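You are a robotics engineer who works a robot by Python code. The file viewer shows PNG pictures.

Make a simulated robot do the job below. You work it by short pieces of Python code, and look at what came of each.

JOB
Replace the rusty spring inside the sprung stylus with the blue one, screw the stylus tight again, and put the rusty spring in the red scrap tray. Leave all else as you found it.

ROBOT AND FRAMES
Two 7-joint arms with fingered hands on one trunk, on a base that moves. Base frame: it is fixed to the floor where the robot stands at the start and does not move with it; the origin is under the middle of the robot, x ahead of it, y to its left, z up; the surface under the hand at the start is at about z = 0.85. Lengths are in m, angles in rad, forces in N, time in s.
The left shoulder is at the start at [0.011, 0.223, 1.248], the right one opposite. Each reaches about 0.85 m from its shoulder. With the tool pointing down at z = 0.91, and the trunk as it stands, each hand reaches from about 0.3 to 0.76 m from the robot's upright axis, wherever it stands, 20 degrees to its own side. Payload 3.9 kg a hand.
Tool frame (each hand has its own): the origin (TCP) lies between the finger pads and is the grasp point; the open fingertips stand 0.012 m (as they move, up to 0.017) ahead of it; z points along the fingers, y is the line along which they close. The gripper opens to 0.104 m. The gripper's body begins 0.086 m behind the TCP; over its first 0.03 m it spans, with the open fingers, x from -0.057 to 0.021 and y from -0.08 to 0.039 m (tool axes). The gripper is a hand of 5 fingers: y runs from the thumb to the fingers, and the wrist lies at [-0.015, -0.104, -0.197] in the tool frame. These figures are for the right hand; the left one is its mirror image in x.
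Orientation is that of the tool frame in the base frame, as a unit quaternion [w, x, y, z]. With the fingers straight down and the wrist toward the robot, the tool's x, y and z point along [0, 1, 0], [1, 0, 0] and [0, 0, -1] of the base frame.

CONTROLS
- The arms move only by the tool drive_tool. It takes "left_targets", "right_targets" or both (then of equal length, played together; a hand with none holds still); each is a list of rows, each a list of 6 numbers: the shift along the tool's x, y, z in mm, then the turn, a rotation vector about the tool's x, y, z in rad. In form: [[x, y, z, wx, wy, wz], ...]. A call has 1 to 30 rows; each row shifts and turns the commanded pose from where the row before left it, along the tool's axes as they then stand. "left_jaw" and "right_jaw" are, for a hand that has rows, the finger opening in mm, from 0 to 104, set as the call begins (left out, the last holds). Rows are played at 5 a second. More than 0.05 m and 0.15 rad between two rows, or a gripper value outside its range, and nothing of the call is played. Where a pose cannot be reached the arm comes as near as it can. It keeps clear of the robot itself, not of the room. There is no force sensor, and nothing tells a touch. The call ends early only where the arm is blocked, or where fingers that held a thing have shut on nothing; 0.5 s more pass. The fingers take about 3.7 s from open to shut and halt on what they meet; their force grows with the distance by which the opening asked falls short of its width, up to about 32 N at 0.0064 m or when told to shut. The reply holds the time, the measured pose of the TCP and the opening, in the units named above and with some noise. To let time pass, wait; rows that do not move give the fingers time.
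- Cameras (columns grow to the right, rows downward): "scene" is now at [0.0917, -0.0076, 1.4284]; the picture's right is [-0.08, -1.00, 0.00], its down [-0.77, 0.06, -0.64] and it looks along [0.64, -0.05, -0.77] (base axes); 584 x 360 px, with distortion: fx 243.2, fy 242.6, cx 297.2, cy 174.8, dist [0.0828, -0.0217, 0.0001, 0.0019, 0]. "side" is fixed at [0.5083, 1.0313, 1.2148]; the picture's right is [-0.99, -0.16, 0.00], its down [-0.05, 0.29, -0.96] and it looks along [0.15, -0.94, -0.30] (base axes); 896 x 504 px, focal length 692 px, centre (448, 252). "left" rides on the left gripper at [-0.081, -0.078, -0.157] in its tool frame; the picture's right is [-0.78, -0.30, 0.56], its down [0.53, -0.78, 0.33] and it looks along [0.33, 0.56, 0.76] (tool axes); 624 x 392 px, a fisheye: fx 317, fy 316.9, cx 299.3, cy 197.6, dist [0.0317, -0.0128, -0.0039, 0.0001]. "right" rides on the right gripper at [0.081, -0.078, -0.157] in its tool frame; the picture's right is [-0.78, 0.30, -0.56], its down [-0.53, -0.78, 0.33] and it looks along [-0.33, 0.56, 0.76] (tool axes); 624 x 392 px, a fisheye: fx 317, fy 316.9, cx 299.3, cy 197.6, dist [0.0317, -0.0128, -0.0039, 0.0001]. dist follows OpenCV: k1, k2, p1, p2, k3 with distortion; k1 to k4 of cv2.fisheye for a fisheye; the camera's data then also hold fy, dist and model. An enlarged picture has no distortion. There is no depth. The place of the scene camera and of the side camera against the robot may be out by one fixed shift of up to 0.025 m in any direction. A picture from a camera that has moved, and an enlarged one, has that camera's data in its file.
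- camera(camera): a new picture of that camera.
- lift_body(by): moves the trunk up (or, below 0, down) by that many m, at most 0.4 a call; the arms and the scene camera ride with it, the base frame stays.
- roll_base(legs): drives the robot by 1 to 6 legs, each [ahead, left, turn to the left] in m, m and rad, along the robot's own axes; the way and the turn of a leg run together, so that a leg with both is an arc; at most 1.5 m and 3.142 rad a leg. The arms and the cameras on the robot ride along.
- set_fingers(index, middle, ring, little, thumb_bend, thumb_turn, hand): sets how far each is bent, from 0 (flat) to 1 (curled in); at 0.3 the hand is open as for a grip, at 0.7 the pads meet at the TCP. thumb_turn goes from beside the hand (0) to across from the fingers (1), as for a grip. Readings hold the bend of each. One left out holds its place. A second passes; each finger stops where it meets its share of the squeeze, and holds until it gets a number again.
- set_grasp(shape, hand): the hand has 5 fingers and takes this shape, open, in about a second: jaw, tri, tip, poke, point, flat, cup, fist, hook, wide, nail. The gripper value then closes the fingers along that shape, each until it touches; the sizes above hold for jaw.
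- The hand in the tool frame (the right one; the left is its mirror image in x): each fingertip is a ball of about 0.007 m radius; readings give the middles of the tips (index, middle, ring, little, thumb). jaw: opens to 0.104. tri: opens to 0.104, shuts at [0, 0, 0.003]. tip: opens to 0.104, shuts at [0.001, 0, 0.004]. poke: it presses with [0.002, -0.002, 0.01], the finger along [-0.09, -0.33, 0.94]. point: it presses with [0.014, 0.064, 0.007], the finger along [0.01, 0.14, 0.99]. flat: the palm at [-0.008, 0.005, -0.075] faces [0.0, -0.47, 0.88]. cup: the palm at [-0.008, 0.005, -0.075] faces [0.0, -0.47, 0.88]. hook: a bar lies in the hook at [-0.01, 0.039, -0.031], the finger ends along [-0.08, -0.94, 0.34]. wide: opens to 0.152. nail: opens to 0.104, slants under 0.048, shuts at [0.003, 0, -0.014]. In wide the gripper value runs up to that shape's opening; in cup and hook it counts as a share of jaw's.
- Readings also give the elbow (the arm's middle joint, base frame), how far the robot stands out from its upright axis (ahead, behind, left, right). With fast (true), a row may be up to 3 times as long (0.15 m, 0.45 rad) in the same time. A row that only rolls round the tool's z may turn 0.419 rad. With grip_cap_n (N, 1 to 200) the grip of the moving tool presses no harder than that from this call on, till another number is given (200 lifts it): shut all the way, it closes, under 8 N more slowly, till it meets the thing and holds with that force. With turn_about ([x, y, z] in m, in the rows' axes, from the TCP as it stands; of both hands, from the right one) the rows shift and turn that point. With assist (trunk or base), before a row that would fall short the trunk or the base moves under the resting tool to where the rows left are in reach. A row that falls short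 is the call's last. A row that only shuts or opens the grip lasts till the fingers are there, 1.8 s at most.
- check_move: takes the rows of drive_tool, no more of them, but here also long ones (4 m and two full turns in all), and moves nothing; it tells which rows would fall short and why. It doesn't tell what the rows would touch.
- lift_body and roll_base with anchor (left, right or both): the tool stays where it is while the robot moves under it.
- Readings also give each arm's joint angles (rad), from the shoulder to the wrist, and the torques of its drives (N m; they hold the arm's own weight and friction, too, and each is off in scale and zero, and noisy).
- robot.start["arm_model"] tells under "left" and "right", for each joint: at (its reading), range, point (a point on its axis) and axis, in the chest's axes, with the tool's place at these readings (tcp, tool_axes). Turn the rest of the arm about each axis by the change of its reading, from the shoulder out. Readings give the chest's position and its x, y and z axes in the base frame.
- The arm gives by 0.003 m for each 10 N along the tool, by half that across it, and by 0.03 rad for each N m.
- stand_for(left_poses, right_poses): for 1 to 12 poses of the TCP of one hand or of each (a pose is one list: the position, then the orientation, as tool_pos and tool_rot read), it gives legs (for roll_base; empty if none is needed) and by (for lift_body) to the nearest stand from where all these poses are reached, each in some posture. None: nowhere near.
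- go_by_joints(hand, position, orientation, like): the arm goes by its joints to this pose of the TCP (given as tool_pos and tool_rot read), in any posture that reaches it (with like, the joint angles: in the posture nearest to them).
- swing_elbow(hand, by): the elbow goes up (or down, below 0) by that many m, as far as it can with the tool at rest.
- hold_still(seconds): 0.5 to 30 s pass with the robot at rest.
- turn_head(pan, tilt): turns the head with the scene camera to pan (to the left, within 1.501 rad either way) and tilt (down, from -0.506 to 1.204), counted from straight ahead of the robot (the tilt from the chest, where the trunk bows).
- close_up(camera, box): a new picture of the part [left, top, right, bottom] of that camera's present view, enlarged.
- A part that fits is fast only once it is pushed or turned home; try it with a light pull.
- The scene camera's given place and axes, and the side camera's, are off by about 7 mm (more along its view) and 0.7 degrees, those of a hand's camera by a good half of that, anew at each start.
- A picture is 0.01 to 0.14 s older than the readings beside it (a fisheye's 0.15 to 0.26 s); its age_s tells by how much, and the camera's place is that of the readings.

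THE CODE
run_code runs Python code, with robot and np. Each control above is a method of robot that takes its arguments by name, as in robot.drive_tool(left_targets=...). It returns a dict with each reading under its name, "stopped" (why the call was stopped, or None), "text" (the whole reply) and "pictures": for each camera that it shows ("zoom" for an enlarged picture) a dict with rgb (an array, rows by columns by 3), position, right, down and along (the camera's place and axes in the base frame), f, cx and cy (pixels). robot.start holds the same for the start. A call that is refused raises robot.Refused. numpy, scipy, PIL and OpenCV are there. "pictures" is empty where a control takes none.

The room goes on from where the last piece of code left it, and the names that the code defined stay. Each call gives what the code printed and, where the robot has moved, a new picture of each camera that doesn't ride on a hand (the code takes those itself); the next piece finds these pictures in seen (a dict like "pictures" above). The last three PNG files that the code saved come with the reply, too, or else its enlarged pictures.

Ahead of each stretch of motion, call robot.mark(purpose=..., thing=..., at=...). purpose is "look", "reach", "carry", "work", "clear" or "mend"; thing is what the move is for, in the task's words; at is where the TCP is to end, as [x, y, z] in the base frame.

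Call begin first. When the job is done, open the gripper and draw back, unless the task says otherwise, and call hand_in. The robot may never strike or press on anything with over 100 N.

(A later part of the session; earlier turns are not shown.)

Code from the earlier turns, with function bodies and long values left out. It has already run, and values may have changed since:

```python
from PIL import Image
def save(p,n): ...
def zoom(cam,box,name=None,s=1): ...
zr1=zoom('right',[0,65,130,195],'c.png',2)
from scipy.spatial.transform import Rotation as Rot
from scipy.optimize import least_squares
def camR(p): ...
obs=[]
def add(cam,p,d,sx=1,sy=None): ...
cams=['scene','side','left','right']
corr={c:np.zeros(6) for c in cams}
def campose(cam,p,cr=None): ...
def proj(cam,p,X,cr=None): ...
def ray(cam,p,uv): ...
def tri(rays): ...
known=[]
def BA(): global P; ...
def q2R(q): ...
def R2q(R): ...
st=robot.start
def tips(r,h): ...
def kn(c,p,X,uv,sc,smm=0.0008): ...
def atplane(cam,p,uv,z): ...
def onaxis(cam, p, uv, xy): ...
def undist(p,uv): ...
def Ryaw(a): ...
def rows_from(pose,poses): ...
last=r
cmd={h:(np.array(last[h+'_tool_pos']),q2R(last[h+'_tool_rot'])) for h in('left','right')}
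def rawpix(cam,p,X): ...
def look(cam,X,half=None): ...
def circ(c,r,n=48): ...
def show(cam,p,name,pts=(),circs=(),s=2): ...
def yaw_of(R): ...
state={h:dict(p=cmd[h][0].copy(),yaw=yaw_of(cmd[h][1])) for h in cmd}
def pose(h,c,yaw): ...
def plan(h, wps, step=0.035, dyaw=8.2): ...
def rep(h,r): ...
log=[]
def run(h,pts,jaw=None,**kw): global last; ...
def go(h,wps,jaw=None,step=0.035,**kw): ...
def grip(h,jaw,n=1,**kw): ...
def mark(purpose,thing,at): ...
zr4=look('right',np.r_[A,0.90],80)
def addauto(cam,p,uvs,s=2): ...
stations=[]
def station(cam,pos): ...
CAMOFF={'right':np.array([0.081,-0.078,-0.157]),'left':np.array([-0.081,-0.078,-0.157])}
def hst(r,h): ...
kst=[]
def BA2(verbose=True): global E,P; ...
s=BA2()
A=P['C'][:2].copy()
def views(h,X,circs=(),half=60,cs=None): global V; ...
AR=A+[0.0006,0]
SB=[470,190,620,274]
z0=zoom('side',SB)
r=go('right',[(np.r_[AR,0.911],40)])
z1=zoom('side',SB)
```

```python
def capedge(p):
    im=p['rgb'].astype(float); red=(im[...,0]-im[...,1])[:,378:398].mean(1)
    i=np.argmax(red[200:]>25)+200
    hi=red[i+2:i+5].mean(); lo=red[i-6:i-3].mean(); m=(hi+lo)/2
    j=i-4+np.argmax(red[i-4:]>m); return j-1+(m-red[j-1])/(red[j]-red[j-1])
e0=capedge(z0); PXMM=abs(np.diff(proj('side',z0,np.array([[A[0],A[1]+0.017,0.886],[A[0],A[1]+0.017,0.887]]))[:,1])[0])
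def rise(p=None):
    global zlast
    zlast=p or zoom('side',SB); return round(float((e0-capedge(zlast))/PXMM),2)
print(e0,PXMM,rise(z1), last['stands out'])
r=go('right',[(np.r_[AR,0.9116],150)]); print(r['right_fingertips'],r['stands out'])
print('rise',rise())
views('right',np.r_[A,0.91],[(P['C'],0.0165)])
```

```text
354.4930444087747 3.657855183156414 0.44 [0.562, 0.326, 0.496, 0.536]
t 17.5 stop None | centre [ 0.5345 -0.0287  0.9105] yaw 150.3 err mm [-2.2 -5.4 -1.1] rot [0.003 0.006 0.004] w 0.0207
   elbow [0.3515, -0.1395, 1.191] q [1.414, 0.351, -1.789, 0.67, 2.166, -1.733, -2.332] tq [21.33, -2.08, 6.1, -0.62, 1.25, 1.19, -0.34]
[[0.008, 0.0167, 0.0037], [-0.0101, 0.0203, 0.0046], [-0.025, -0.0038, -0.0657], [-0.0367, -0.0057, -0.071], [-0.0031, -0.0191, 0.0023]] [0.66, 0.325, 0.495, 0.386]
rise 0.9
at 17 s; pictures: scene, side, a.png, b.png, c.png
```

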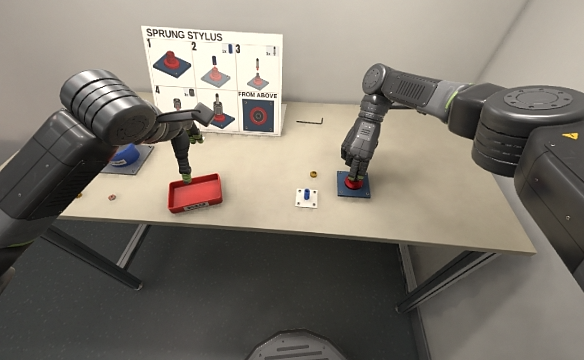

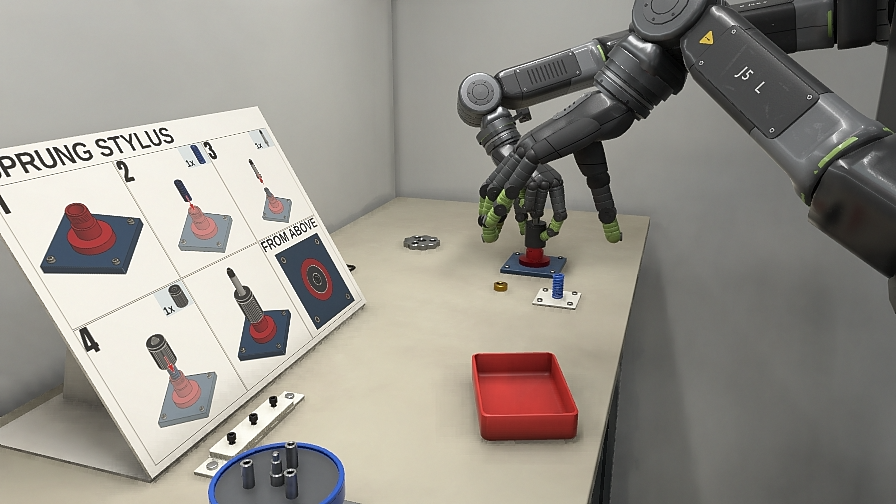

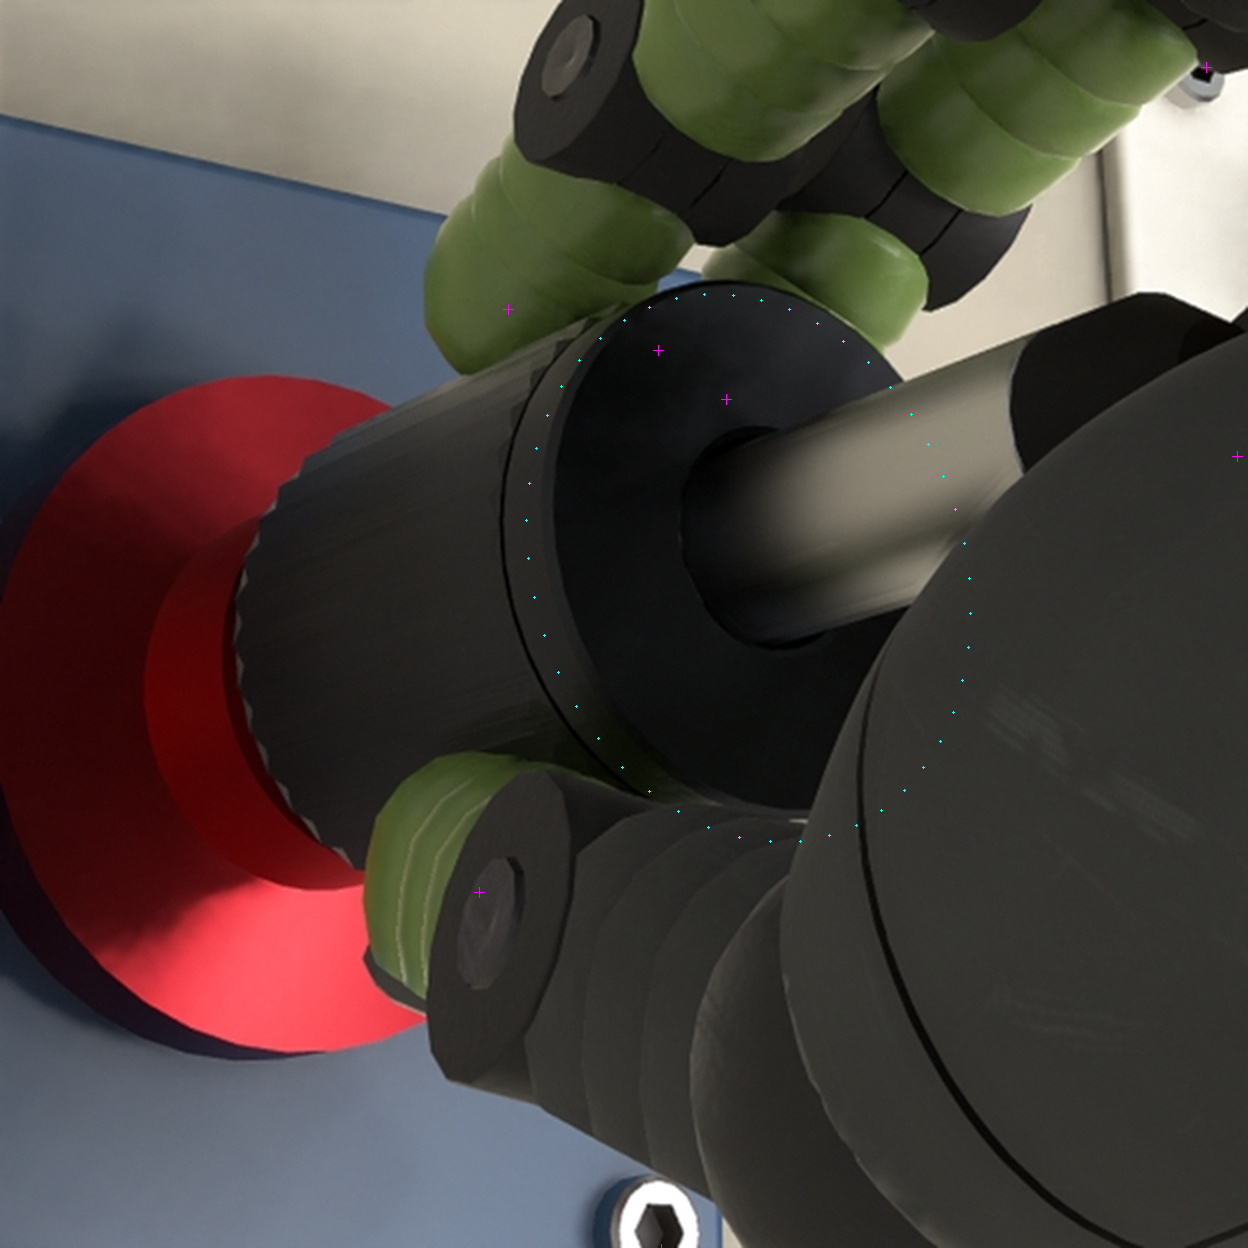

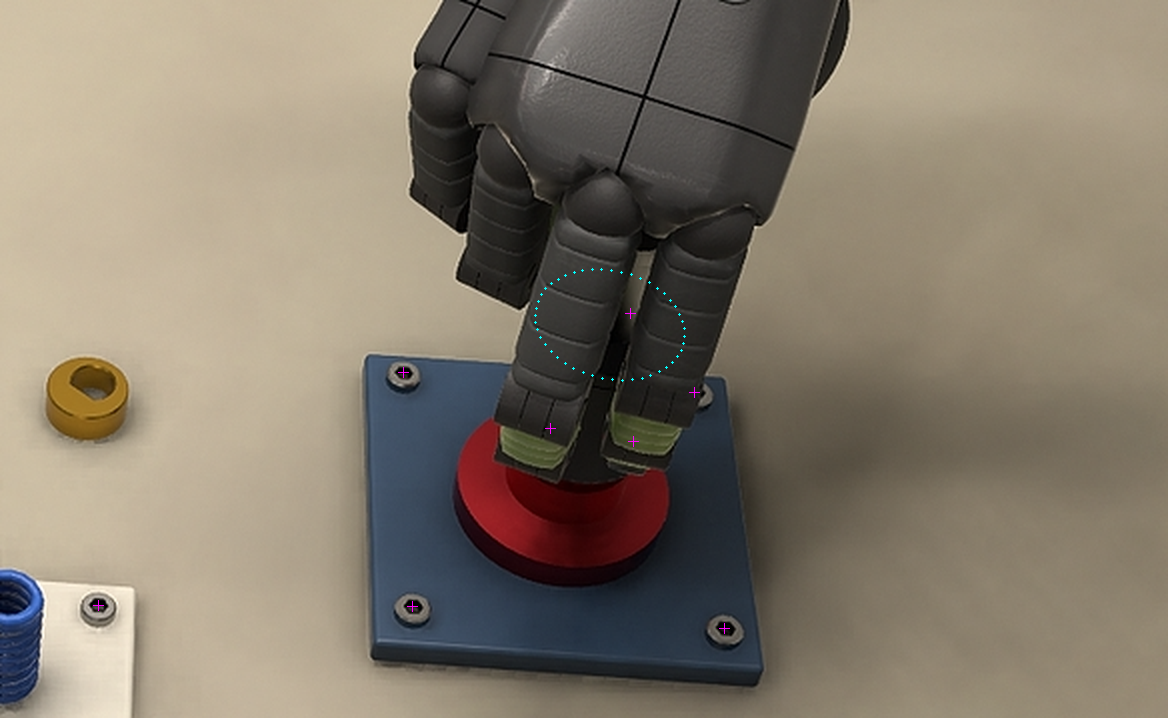

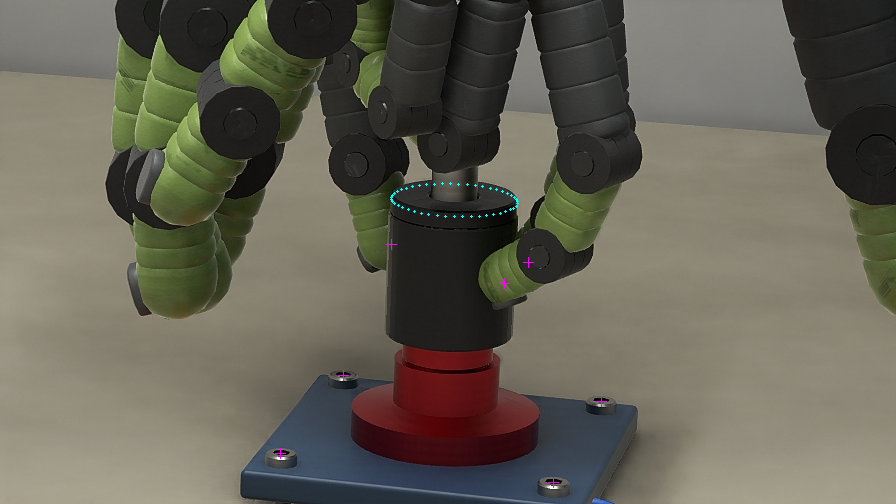

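```python
def cmdpose(h,n=6):
    # commanded pose, from check_move with small shifts (nothing moves)
    rng=np.random.default_rng(0); R=cmd[h][1]; out=[]
    for i in range(n):
        d=rng.uniform(-1,1,3)
        r=robot.check_move(**{h+'_targets':[[*map(float,d),0,0,0]]})
        t=np.array(r[h+' fingertips at the last pose, as now bent (base frame)'])
        out.append((t-np.array(last[h+'_fingertips'])@R.T).mean(0)-R@d/1000)
    return np.mean(out,0)
print(cmdpose('right'),cmd['right'][0],last['right_tool_pos'])
for l in log: print(l['chest position'],l['chest axes'],l['robot x, y, heading'],l['left_tool_pos'])
```

```text
[ 0.5366 -0.0234  0.9122] [ 0.5367 -0.0233  0.9116] [0.5345, -0.0287, 0.9105]
[0.0033, 0.1775, 1.2468] [[1.0, 0.0011, -0.006], [-0.0011, 1.0, -0.0004], [0.006, 0.0004, 1.0]] [0.0273, 0.1767, -0.0] [0.5078, 0.3725, 1.0217]
[0.0032, 0.1775, 1.2473] [[1.0, 0.0011, -0.0059], [-0.0011, 1.0, -0.0004], [0.0059, 0.0004, 1.0]] [0.0272, 0.1767, -0.0] [0.5077, 0.3724, 1.0217]
[0.0032, 0.178, 1.2472] [[1.0, 0.0011, -0.0059], [-0.0011, 1.0, -0.0007], [0.0059, 0.0007, 1.0]] [0.0272, 0.1767, -0.0] [0.5073, 0.372, 1.0227]
[0.0028, 0.1783, 1.247] [[1.0, 0.0012, -0.0057], [-0.0012, 1.0, -0.0008], [0.0057, 0.0008, 1.0]] [0.0272, 0.1767, -0.0] [0.5071, 0.3721, 1.0229]
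[0.0016, 0.1775, 1.2453] [[1.0, 0.001, -0.0051], [-0.001, 1.0, -0.0004], [0.0051, 0.0004, 1.0]] [0.0272, 0.1766, -0.0] [0.509, 0.3704, 1.0224]
[0.0035, 0.1767, 1.2478] [[1.0, 0.0011, -0.0053], [-0.0011, 1.0, 0.0008], [0.0053, -0.0008, 1.0]] [0.0273, 0.1766, -0.0] [0.5082, 0.3696, 1.0225]
at 17 s; pictures: scene, side
```

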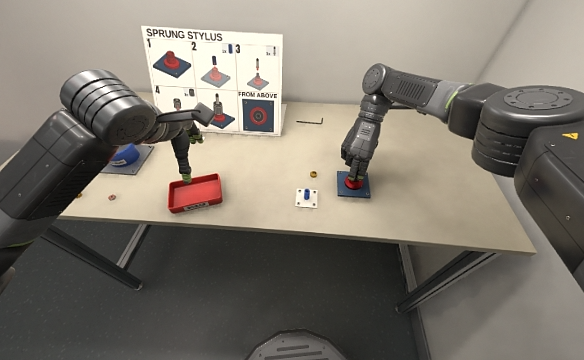

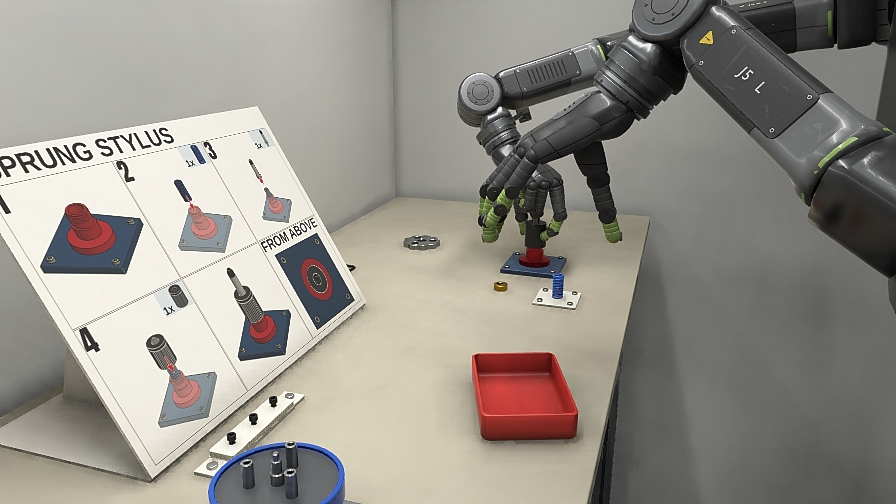

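```python
def wind(h,y2,dy=15,jaw=None):
    p,y=state[h]['p'],state[h]['yaw']; n=int(np.ceil(abs(y2-y)/dy))+2
    w=np.ones(n); w[0]=w[-1]=0.35; w[1]=w[-2]=0.7; f=np.cumsum(w)/w.sum()
    return run(h,[(p,y+(y2-y)*t) for t in f],jaw)
def rows_from(pose,poses):
    p,R=pose; out=[]
    for p2,R2 in poses:
        out.append([float(round(v,7))+0.0 for v in np.r_[R.T@(np.array(p2)-p)*1000,Rot.from_matrix(R.T@R2).as_rotvec()]]); p,R=np.array(p2),R2
    return out
mark('work','cap of the sprung stylus',np.r_[AR,0.913])
grip('right',50)
wind('right',-90)
print('rise',rise())
grip('right',0,grip_cap_n=14)
r=go('right',[(np.r_[AR,0.9132],150)]); print(r['right_fingertips'],r['stands out'])
print('rise',rise())
views('right',np.r_[A,0.91],[(P['C'],0.0165)],cs=('right','side'))
```

```text
t 19.2 stop None | centre [ 0.5369 -0.0237  0.911 ] yaw 150.3 err mm [ 0.2 -0.4 -0.6] rot [ 0.006 -0.003  0.004] w 0.0502
   elbow [0.3508, -0.1391, 1.1963] q [1.415, 0.347, -1.787, 0.672, 2.168, -1.726, -2.33] tq [18.68, 1.08, 3.58, -0.42, 0.54, -0.62, 0.06]
   tips [[0.0089, 0.0319, 0.005], [-0.0082, 0.0321, 0.0046], [-0.0255, -0.0084, -0.0569], [-0.0359, -0.0091, -0.0635], [0.0003, -0.0332, 0.0026]] [0.5, 0.51, 0.96, 0.97, 0.5, 1.0]
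t 23.6 stop None | centre [ 0.5369 -0.0233  0.9127] yaw -90.3 err mm [0.2 0.  1.1] rot [ 0.008  0.    -0.006] w 0.0502
   elbow [0.347, -0.1574, 1.1891] q [1.393, 0.403, -1.716, 1.372, 1.101, -1.868, 2.562] tq [16.55, 1.37, 5.05, 0.97, -0.37, -0.69, 0.03]
rise 0.91
t 25.4 stop None | centre [ 0.5367 -0.0242  0.9126] yaw -90.0 err mm [-0.  -0.9  1. ] rot [ 0.006  0.002 -0.   ] w 0.0258
   elbow [0.347, -0.1574, 1.1891] q [1.391, 0.405, -1.717, 1.374, 1.1, -1.868, 2.56] tq [17.29, -0.49, 5.71, 1.18, -0.18, -0.44, 0.04]
   tips [[0.0095, 0.0186, 0.0043], [-0.0092, 0.0193, 0.0048], [-0.0243, -0.0077, -0.0593], [-0.0359, -0.0066, -0.0665], [-0.0003, -0.0233, 0.0032]] [0.61, 0.6, 0.98, 1.0, 0.58, 1.0]
t 31.8 stop None | centre [ 0.5362 -0.0244  0.9145] yaw 150.1 err mm [-0.5 -1.1  1.3] rot [ 0.01  -0.001  0.002] w 0.0235
   elbow [0.3503, -0.1416, 1.1922] q [1.414, 0.358, -1.772, 0.688, 2.161, -1.728, -2.323] tq [21.39, 1.45, 4.33, -1.71, 0.17, 0.09, -0.11]
[[0.0105, 0.0187, 0.0038], [-0.0098, 0.0204, 0.0044], [-0.0248, -0.0043, -0.0664], [-0.0367, -0.0064, -0.0711], [0.0, -0.0217, 0.0039]] [0.66, 0.325, 0.496, 0.386]
rise 1.93
at 32 s; pictures: scene, side, a.png, b.png
```

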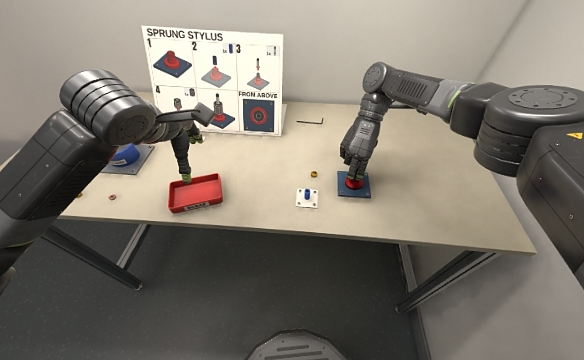

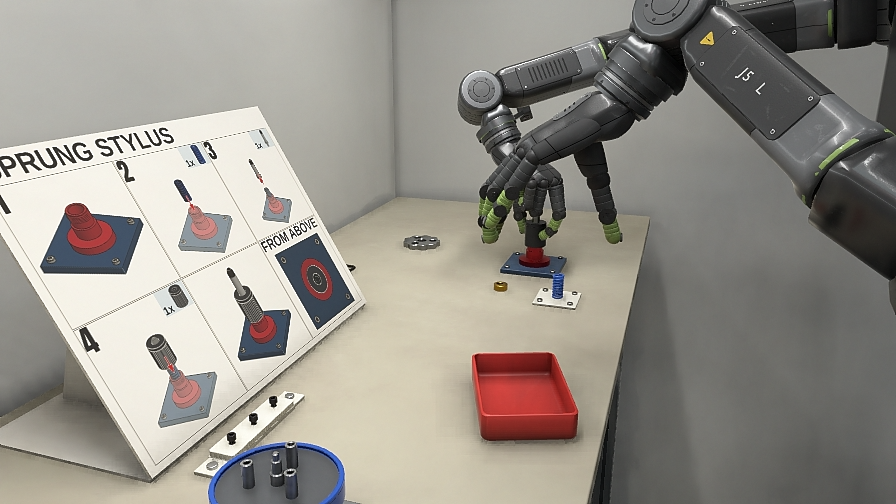

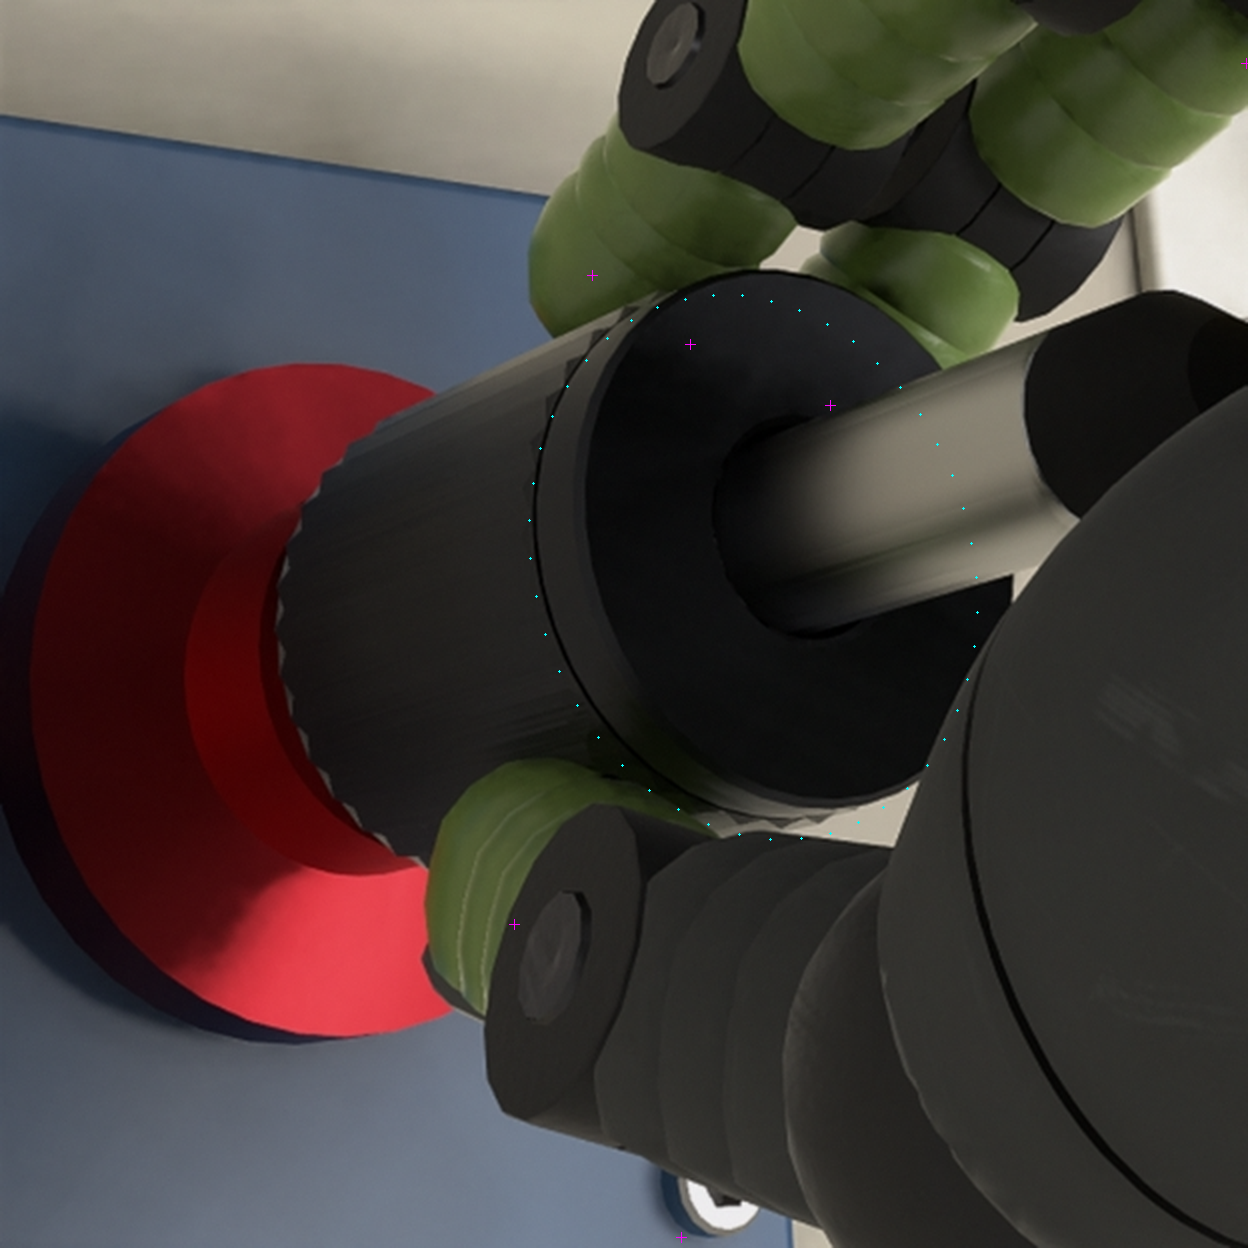

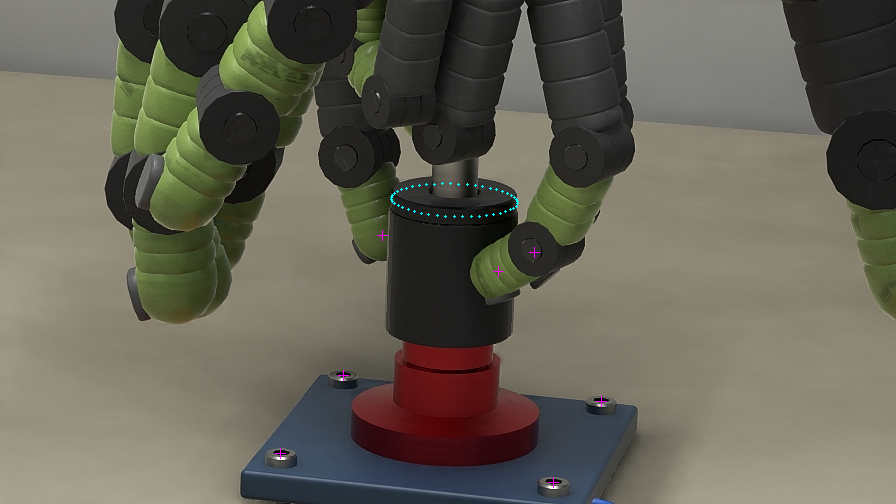

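```python
prev=1.93
def unstroke():
    global prev
    zg=0.9095+prev/1000
    mark('work','cap of the sprung stylus',np.r_[AR,zg+0.002])
    grip('right',48)
    wind('right',-90)
    run('right',[(np.r_[AR,zg],-90)])
    grip('right',0)
    r=go('right',[(np.r_[AR,zg+0.0022],150)]); print(r['right_fingertips'])
    d=rise()-prev; prev+=d; print('rise',prev,d); return d
d=unstroke()
views('right',np.r_[A,0.91],[(P['C'],0.0165)],cs=('right','side'))
```

```text
t 33.6 stop None | centre [ 0.5365 -0.024   0.9152] yaw 150.0 err mm [-0.2 -0.7  2. ] rot [ 0.008 -0.002  0.   ] w 0.0486
   elbow [0.3537, -0.1438, 1.1932] q [1.417, 0.358, -1.77, 0.689, 2.159, -1.73, -2.316] tq [18.45, 1.31, 3.64, -0.35, 0.56, -0.59, 0.04]
   tips [[0.0082, 0.0328, 0.0033], [-0.0088, 0.0312, 0.0043], [-0.025, -0.0058, -0.0571], [-0.0355, -0.0081, -0.0634], [-0.0001, -0.0323, 0.0038]] [0.51, 0.51, 0.96, 0.97, 0.51, 1.0]
t 38.0 stop None | centre [ 0.5356 -0.0236  0.9143] yaw -90.2 err mm [-1.1 -0.3  1.1] rot [ 0.004 -0.002 -0.004] w 0.0486
   elbow [0.3471, -0.1561, 1.1885] q [1.396, 0.407, -1.719, 1.379, 1.103, -1.869, 2.567] tq [16.77, 0.92, 5.0, 0.85, -0.37, -0.65, -0.01]
t 38.5 stop None | centre [ 0.5365 -0.0237  0.9132] yaw -90.0 err mm [-0.2 -0.4  1.8] rot [ 0.002 -0.002 -0.   ] w 0.0486
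   elbow [0.3464, -0.1547, 1.1901] q [1.393, 0.405, -1.721, 1.377, 1.1, -1.866, 2.566] tq [16.72, 0.24, 5.08, 0.54, -0.35, -0.64, 0.08]
t 40.2 stop None | centre [ 0.5364 -0.0238  0.9127] yaw -90.0 err mm [-0.3 -0.5  1.3] rot [ 0.004 -0.002 -0.   ] w 0.0275
   elbow [0.3464, -0.1547, 1.1901] q [1.391, 0.405, -1.721, 1.377, 1.1, -1.866, 2.567] tq [17.62, 0.53, 5.76, 0.57, -0.45, -0.76, 0.0]
   tips [[0.0099, 0.0189, 0.0041], [-0.0087, 0.0203, 0.0039], [-0.0256, -0.007, -0.0606], [-0.0359, -0.0073, -0.0662], [0.0015, -0.0226, 0.0034]] [0.61, 0.61, 0.98, 0.99, 0.58, 1.0]
t 46.7 stop None | centre [ 0.5375 -0.0222  0.9152] yaw 150.1 err mm [0.8 1.1 1.6] rot [ 0.009 -0.004  0.002] w 0.0258
   elbow [0.3509, -0.1435, 1.1956] q [1.414, 0.363, -1.756, 0.7, 2.149, -1.728, -2.311] tq [22.01, 1.58, 4.48, -1.01, 0.44, -0.88, 0.06]
[[0.0099, 0.0189, 0.0041], [-0.0087, 0.0203, 0.0039], [-0.0246, -0.0042, -0.0651], [-0.0371, -0.0067, -0.0695], [0.0011, -0.0209, 0.0031]]
rise 2.75 0.8200000000000001
at 47 s; pictures: scene, side, a.png, b.png
```

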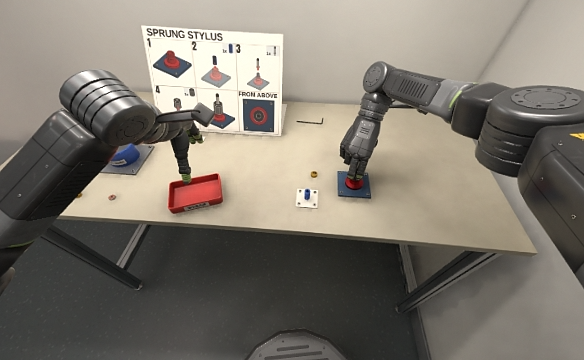

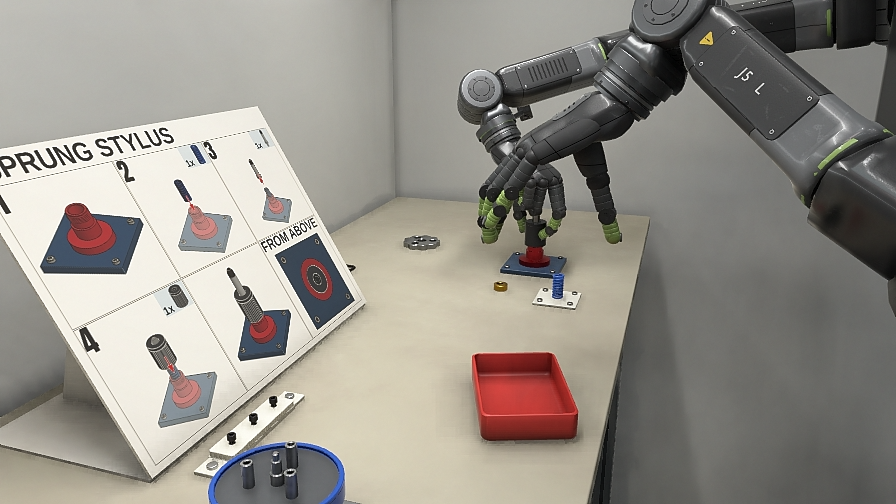

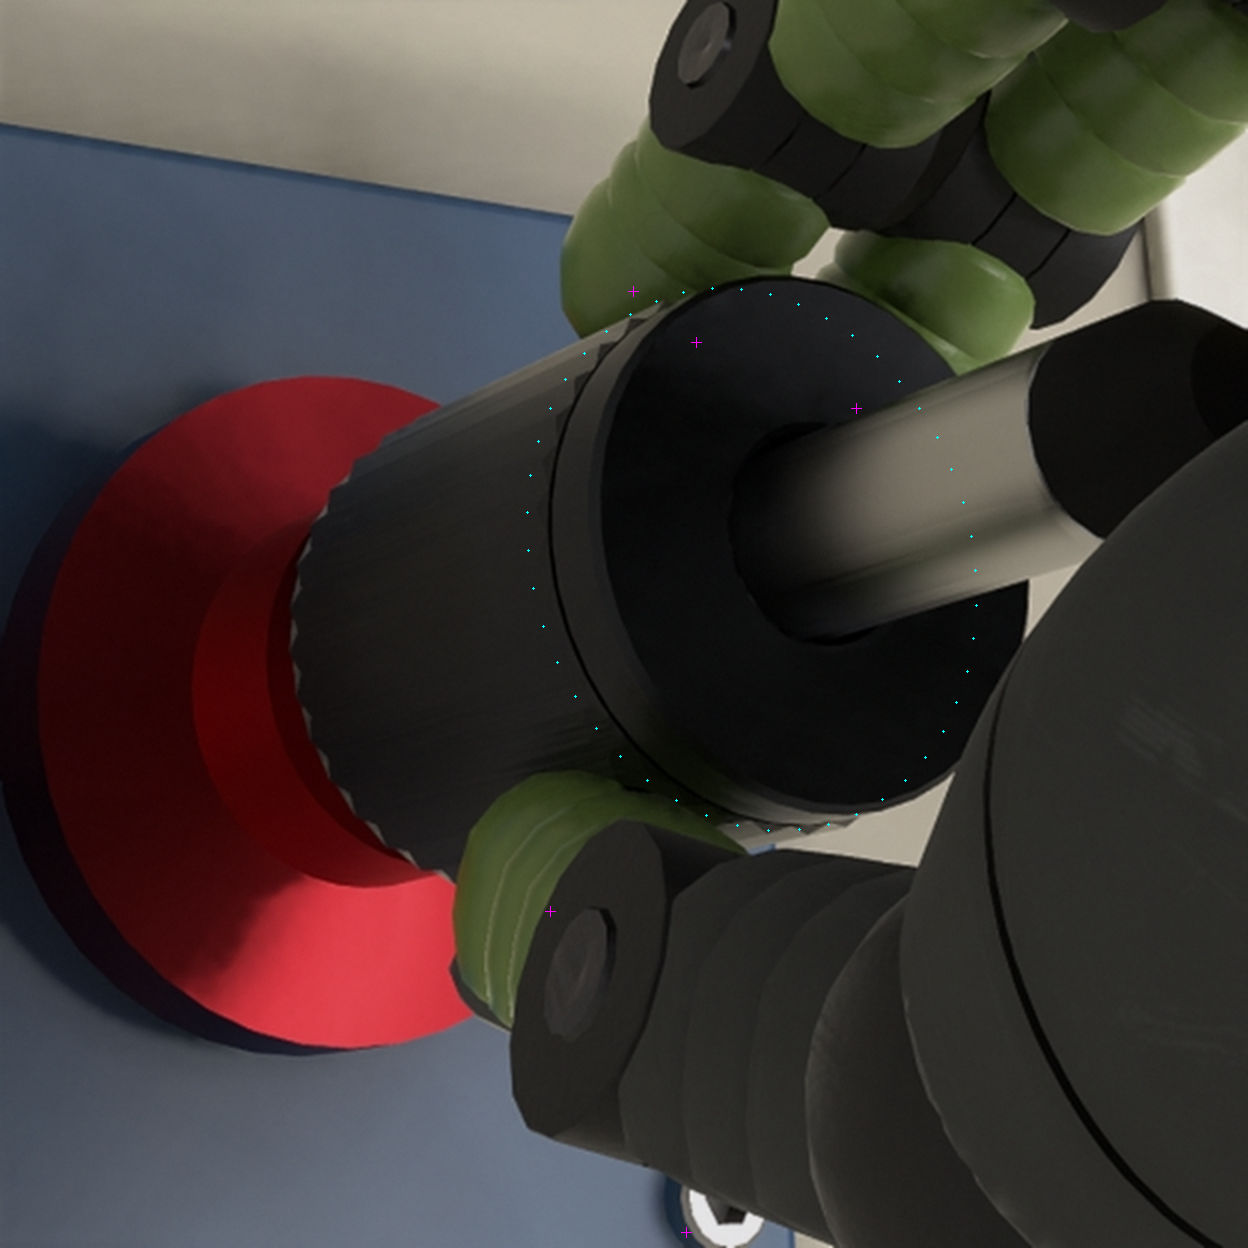

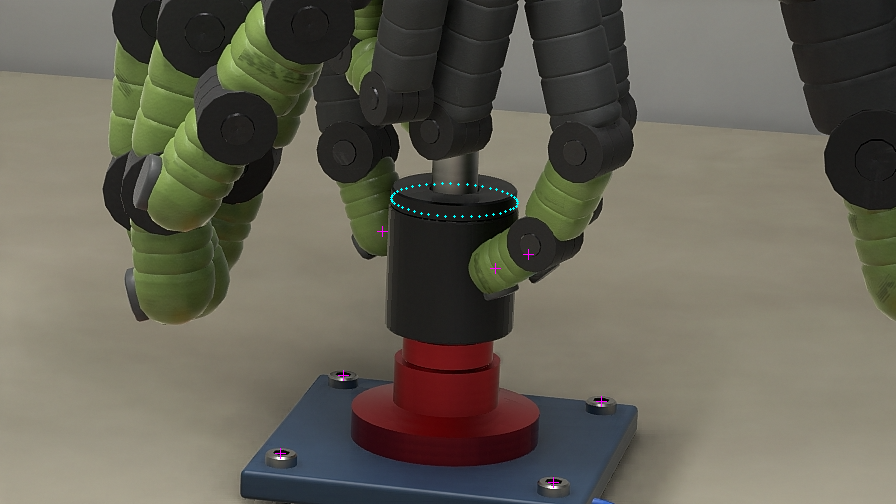

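```python
def sync(h):
    p=cmdpose(h); print('sync',np.round((p-cmd[h][0])*1000,1)); return p
sync('right')
d=unstroke()
views('right',np.r_[A,0.91],[(P['C'],0.0165)],cs=('right','side'))
```

```text
sync [ 0.2 -0.1  2.6]
t 48.4 stop None | centre [ 0.537  -0.0232  0.9159] yaw 150.0 err mm [0.3 0.1 2.3] rot [ 0.005 -0.004  0.   ] w 0.0484
   elbow [0.3509, -0.1418, 1.1933] q [1.415, 0.361, -1.756, 0.7, 2.147, -1.728, -2.306] tq [18.68, 1.19, 3.85, -0.07, 0.61, -0.54, 0.09]
   tips [[0.0085, 0.031, 0.0038], [-0.0087, 0.0317, 0.0039], [-0.0254, -0.0078, -0.0557], [-0.0358, -0.0076, -0.0611], [0.0016, -0.0322, 0.0031]] [0.51, 0.51, 0.96, 0.96, 0.51, 1.0]
t 52.6 stop None | centre [ 0.5354 -0.0248  0.9165] yaw -90.0 err mm [-1.3 -1.5  2.9] rot [ 0.004 -0.002 -0.   ] w 0.0484
   elbow [0.3464, -0.1566, 1.1958] q [1.408, 0.407, -1.735, 1.382, 1.115, -1.862, 2.571] tq [16.94, 0.13, 5.19, 0.57, -0.33, -0.77, 0.11]
t 53.2 stop None | centre [ 0.5351 -0.023   0.9145] yaw -89.9 err mm [-1.6  0.3  2.2] rot [ 0.002 -0.002  0.002] w 0.0484
   elbow [0.3466, -0.1557, 1.1918] q [1.407, 0.405, -1.735, 1.382, 1.114, -1.859, 2.569] tq [16.89, 0.32, 5.35, 0.65, -0.36, -0.64, 0.08]
t 54.9 stop None | centre [ 0.5349 -0.0231  0.9142] yaw -89.9 err mm [-1.8  0.2  2. ] rot [ 0.004 -0.002  0.002] w 0.0267
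   elbow [0.3466, -0.1557, 1.1918] q [1.405, 0.405, -1.735, 1.382, 1.114, -1.859, 2.569] tq [17.63, 0.57, 5.74, 0.39, -0.43, -0.67, 0.05]
   tips [[0.009, 0.0184, 0.0041], [-0.0086, 0.0195, 0.003], [-0.0254, -0.0066, -0.0611], [-0.0356, -0.0081, -0.066], [0.0002, -0.0217, 0.0024]] [0.61, 0.61, 0.99, 0.99, 0.58, 1.0]
t 61.6 stop None | centre [ 0.5352 -0.023   0.9175] yaw 150.0 err mm [-1.5  0.3  3. ] rot [ 0.008 -0.007  0.   ] w 0.0254
   elbow [0.3483, -0.1416, 1.197] q [1.414, 0.361, -1.758, 0.698, 2.149, -1.728, -2.313] tq [22.18, 2.49, 4.65, -1.04, 0.13, -0.39, 0.05]
[[0.009, 0.0191, 0.0046], [-0.0094, 0.02, 0.004], [-0.0249, -0.0046, -0.0656], [-0.0366, -0.0043, -0.0698], [0.0011, -0.0216, 0.003]]
rise 3.99 1.2400000000000002
at 62 s; pictures: scene, side, a.png, b.png
```

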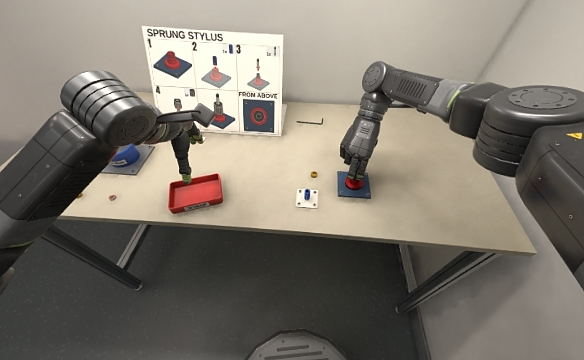

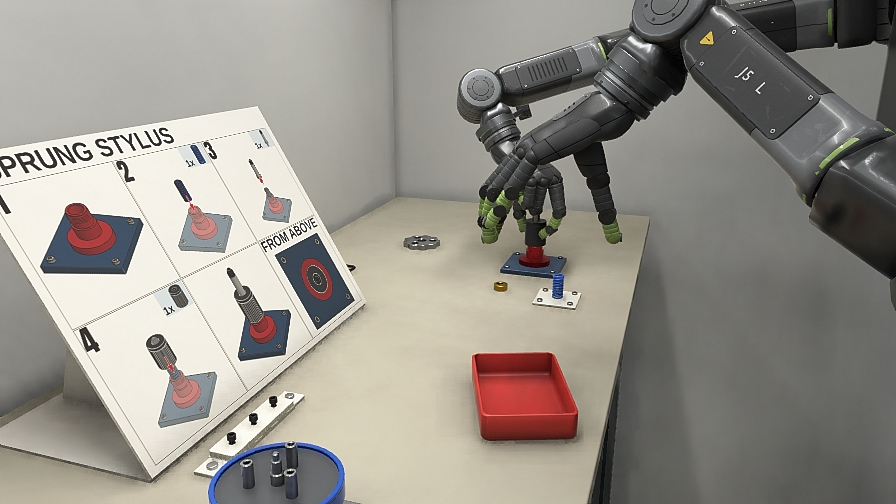

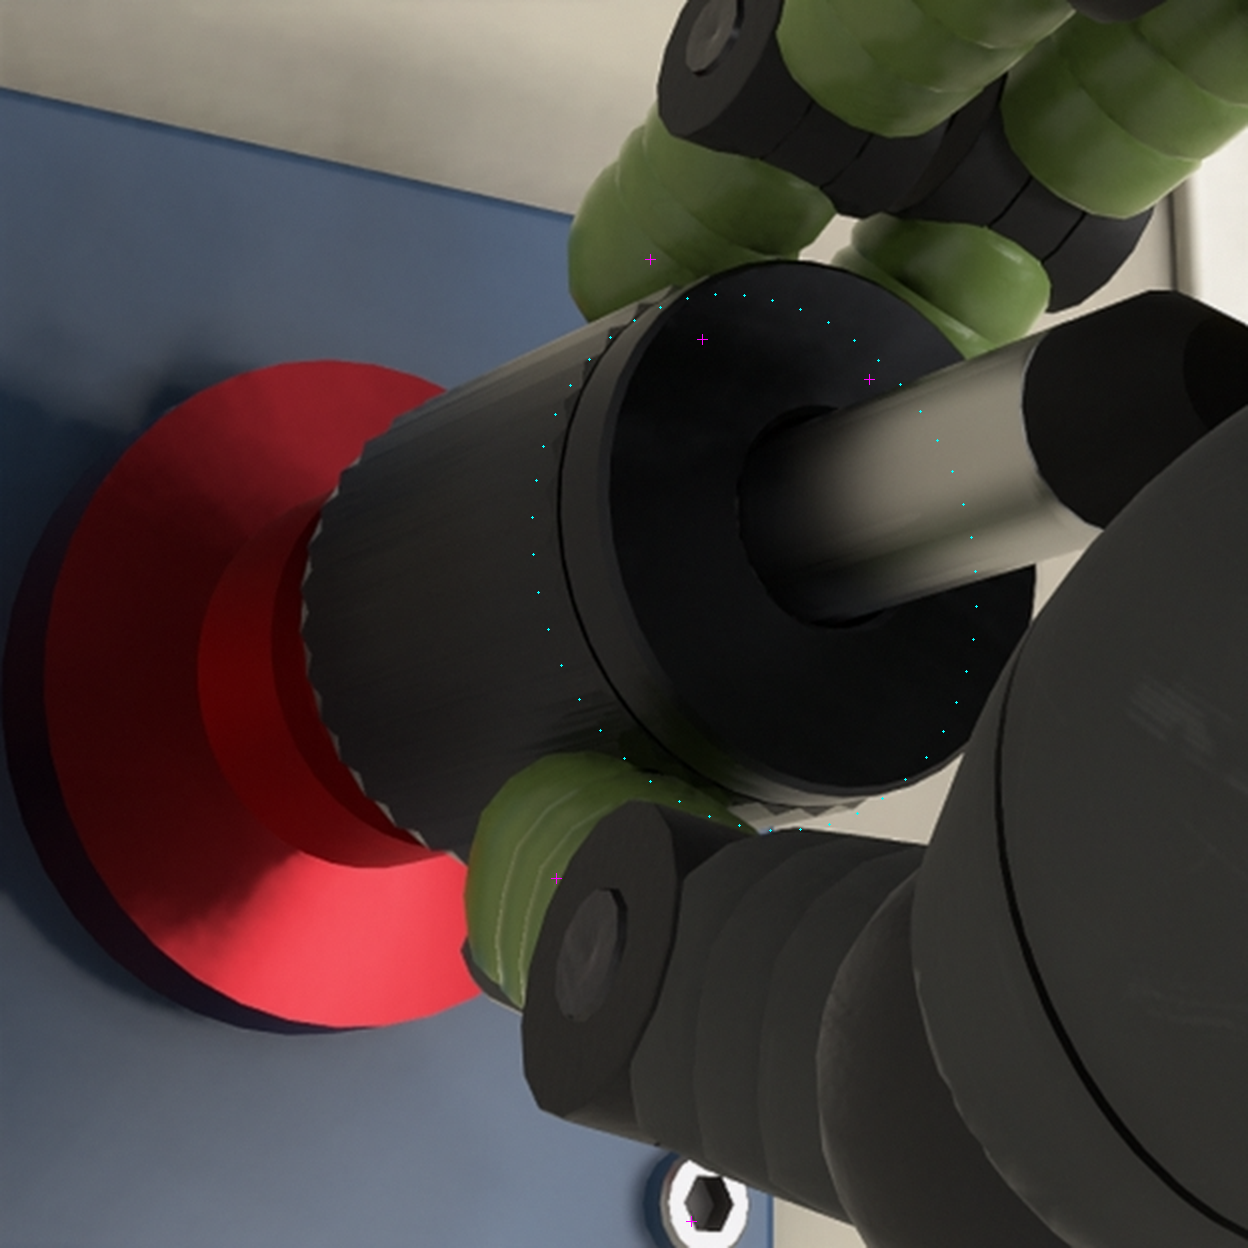

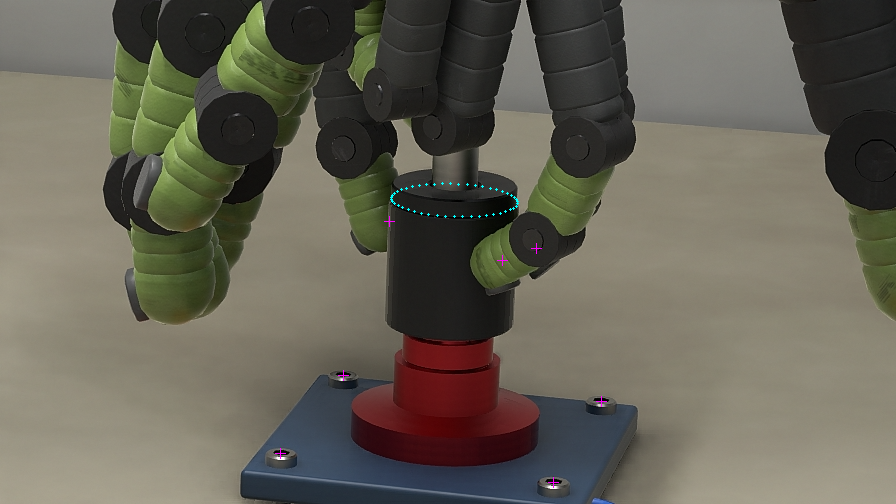

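```python
def capedge(p):
    g=p['rgb'].astype(float).mean(2); out=[]
    for c in list(range(331,338))+list(range(441,448)):
        col=g[:,c]; lo=np.median(col[285:300]); 
        j=300+np.argmax(col[300:]>95); out.append(j-1+(95-col[j-1])/(col[j]-col[j-1]))
    return np.mean(out)
e0=capedge(z0); print(e0,rise(z1),rise()); prev=rise()
def turnpts(p,y,y2,dy):
    n=int(np.ceil(abs(y2-y)/dy))+1; w=np.ones(n); w[0]=0.4; w[1]=0.7; f=np.cumsum(w)/w.sum()
    return [(p,y+(y2-y)*t) for t in f]
Y0,Y1=-100,165
def unstroke():
    global prev
    zg=0.9095+prev/1000; pg=np.r_[AR,zg]
    mark('work','cap of the sprung stylus',np.r_[AR,zg+0.003])
    grip('right',48)
    p=state['right']['p']
    run('right',turnpts(p,state['right']['yaw'],Y0+12,16)+[((p+pg)/2,Y0+4),(pg,Y0)])
    grip('right',0)
    r=run('right',turnpts(pg,Y0,Y1-20,12)+[(pg+[0,0,0.001],Y1-12),(pg+[0,0,0.002],Y1-5),(pg+[0,0,0.003],Y1)]); print(r['right_fingertips'])
    d=rise()-prev; prev+=d; print('rise',prev,d); return d
d=unstroke()
views('right',np.r_[A,0.91],[(P['C'],0.0165)],cs=('right','side'))
```

```text
345.1301085539998 0.43 3.81
t 63.2 stop None | centre [ 0.5375 -0.0247  0.9197] yaw 149.8 err mm [ 0.8 -1.4  5.2] rot [ 0.005 -0.004 -0.003] w 0.0481
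   elbow [0.3522, -0.142, 1.1964] q [1.417, 0.363, -1.758, 0.7, 2.147, -1.731, -2.306] tq [18.38, 0.22, 4.04, -0.24, 0.63, -0.61, 0.04]
   tips [[0.0089, 0.0307, 0.0034], [-0.0092, 0.0305, 0.004], [-0.0253, -0.0065, -0.056], [-0.0356, -0.0082, -0.0618], [-0.0002, -0.0317, 0.0035]] [0.51, 0.51, 0.95, 0.97, 0.5, 1.0]
t 67.4 stop None | centre [ 0.5355 -0.0245  0.9171] yaw -99.9 err mm [-1.2 -1.2  3.8] rot [-0.    -0.002  0.002] w 0.0481
   elbow [0.3487, -0.1437, 1.1933] q [1.408, 0.368, -1.726, 1.288, 1.194, -1.902, 2.677] tq [17.1, 0.61, 5.38, 0.43, -0.19, -0.89, 0.09]
t 69.2 stop None | centre [ 0.5356 -0.024   0.9168] yaw -99.8 err mm [-1.1 -0.7  3.5] rot [-0.    -0.004  0.004] w 0.0262
   elbow [0.3497, -0.1415, 1.1922] q [1.407, 0.365, -1.726, 1.285, 1.194, -1.902, 2.676] tq [17.89, 0.37, 5.17, 0.88, -0.09, -0.77, 0.03]
   tips [[0.009, 0.0191, 0.004], [-0.0092, 0.0196, 0.0039], [-0.024, -0.0072, -0.0599], [-0.0362, -0.0061, -0.0665], [0.0002, -0.022, 0.0038]] [0.61, 0.61, 0.98, 0.99, 0.59, 1.0]
t 74.8 stop None | centre [ 0.5357 -0.0235  0.9188] yaw 165.3 err mm [-1.  -0.2  2.5] rot [ 0.004 -0.002  0.005] w 0.024
   elbow [0.3555, -0.1175, 1.1953] q [1.435, 0.276, -1.827, 0.623, 2.094, -1.827, -2.55] tq [21.42, 1.38, 3.9, -1.61, 0.09, -0.22, -0.07]
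[[0.009, 0.0191, 0.004], [-0.0092, 0.0196, 0.0039], [-0.0253, -0.0041, -0.0659], [-0.0371, -0.0057, -0.0707], [-0.0005, -0.021, 0.0031]]
rise 4.94 1.1300000000000003
at 75 s; pictures: scene, side, a.png, b.png
```

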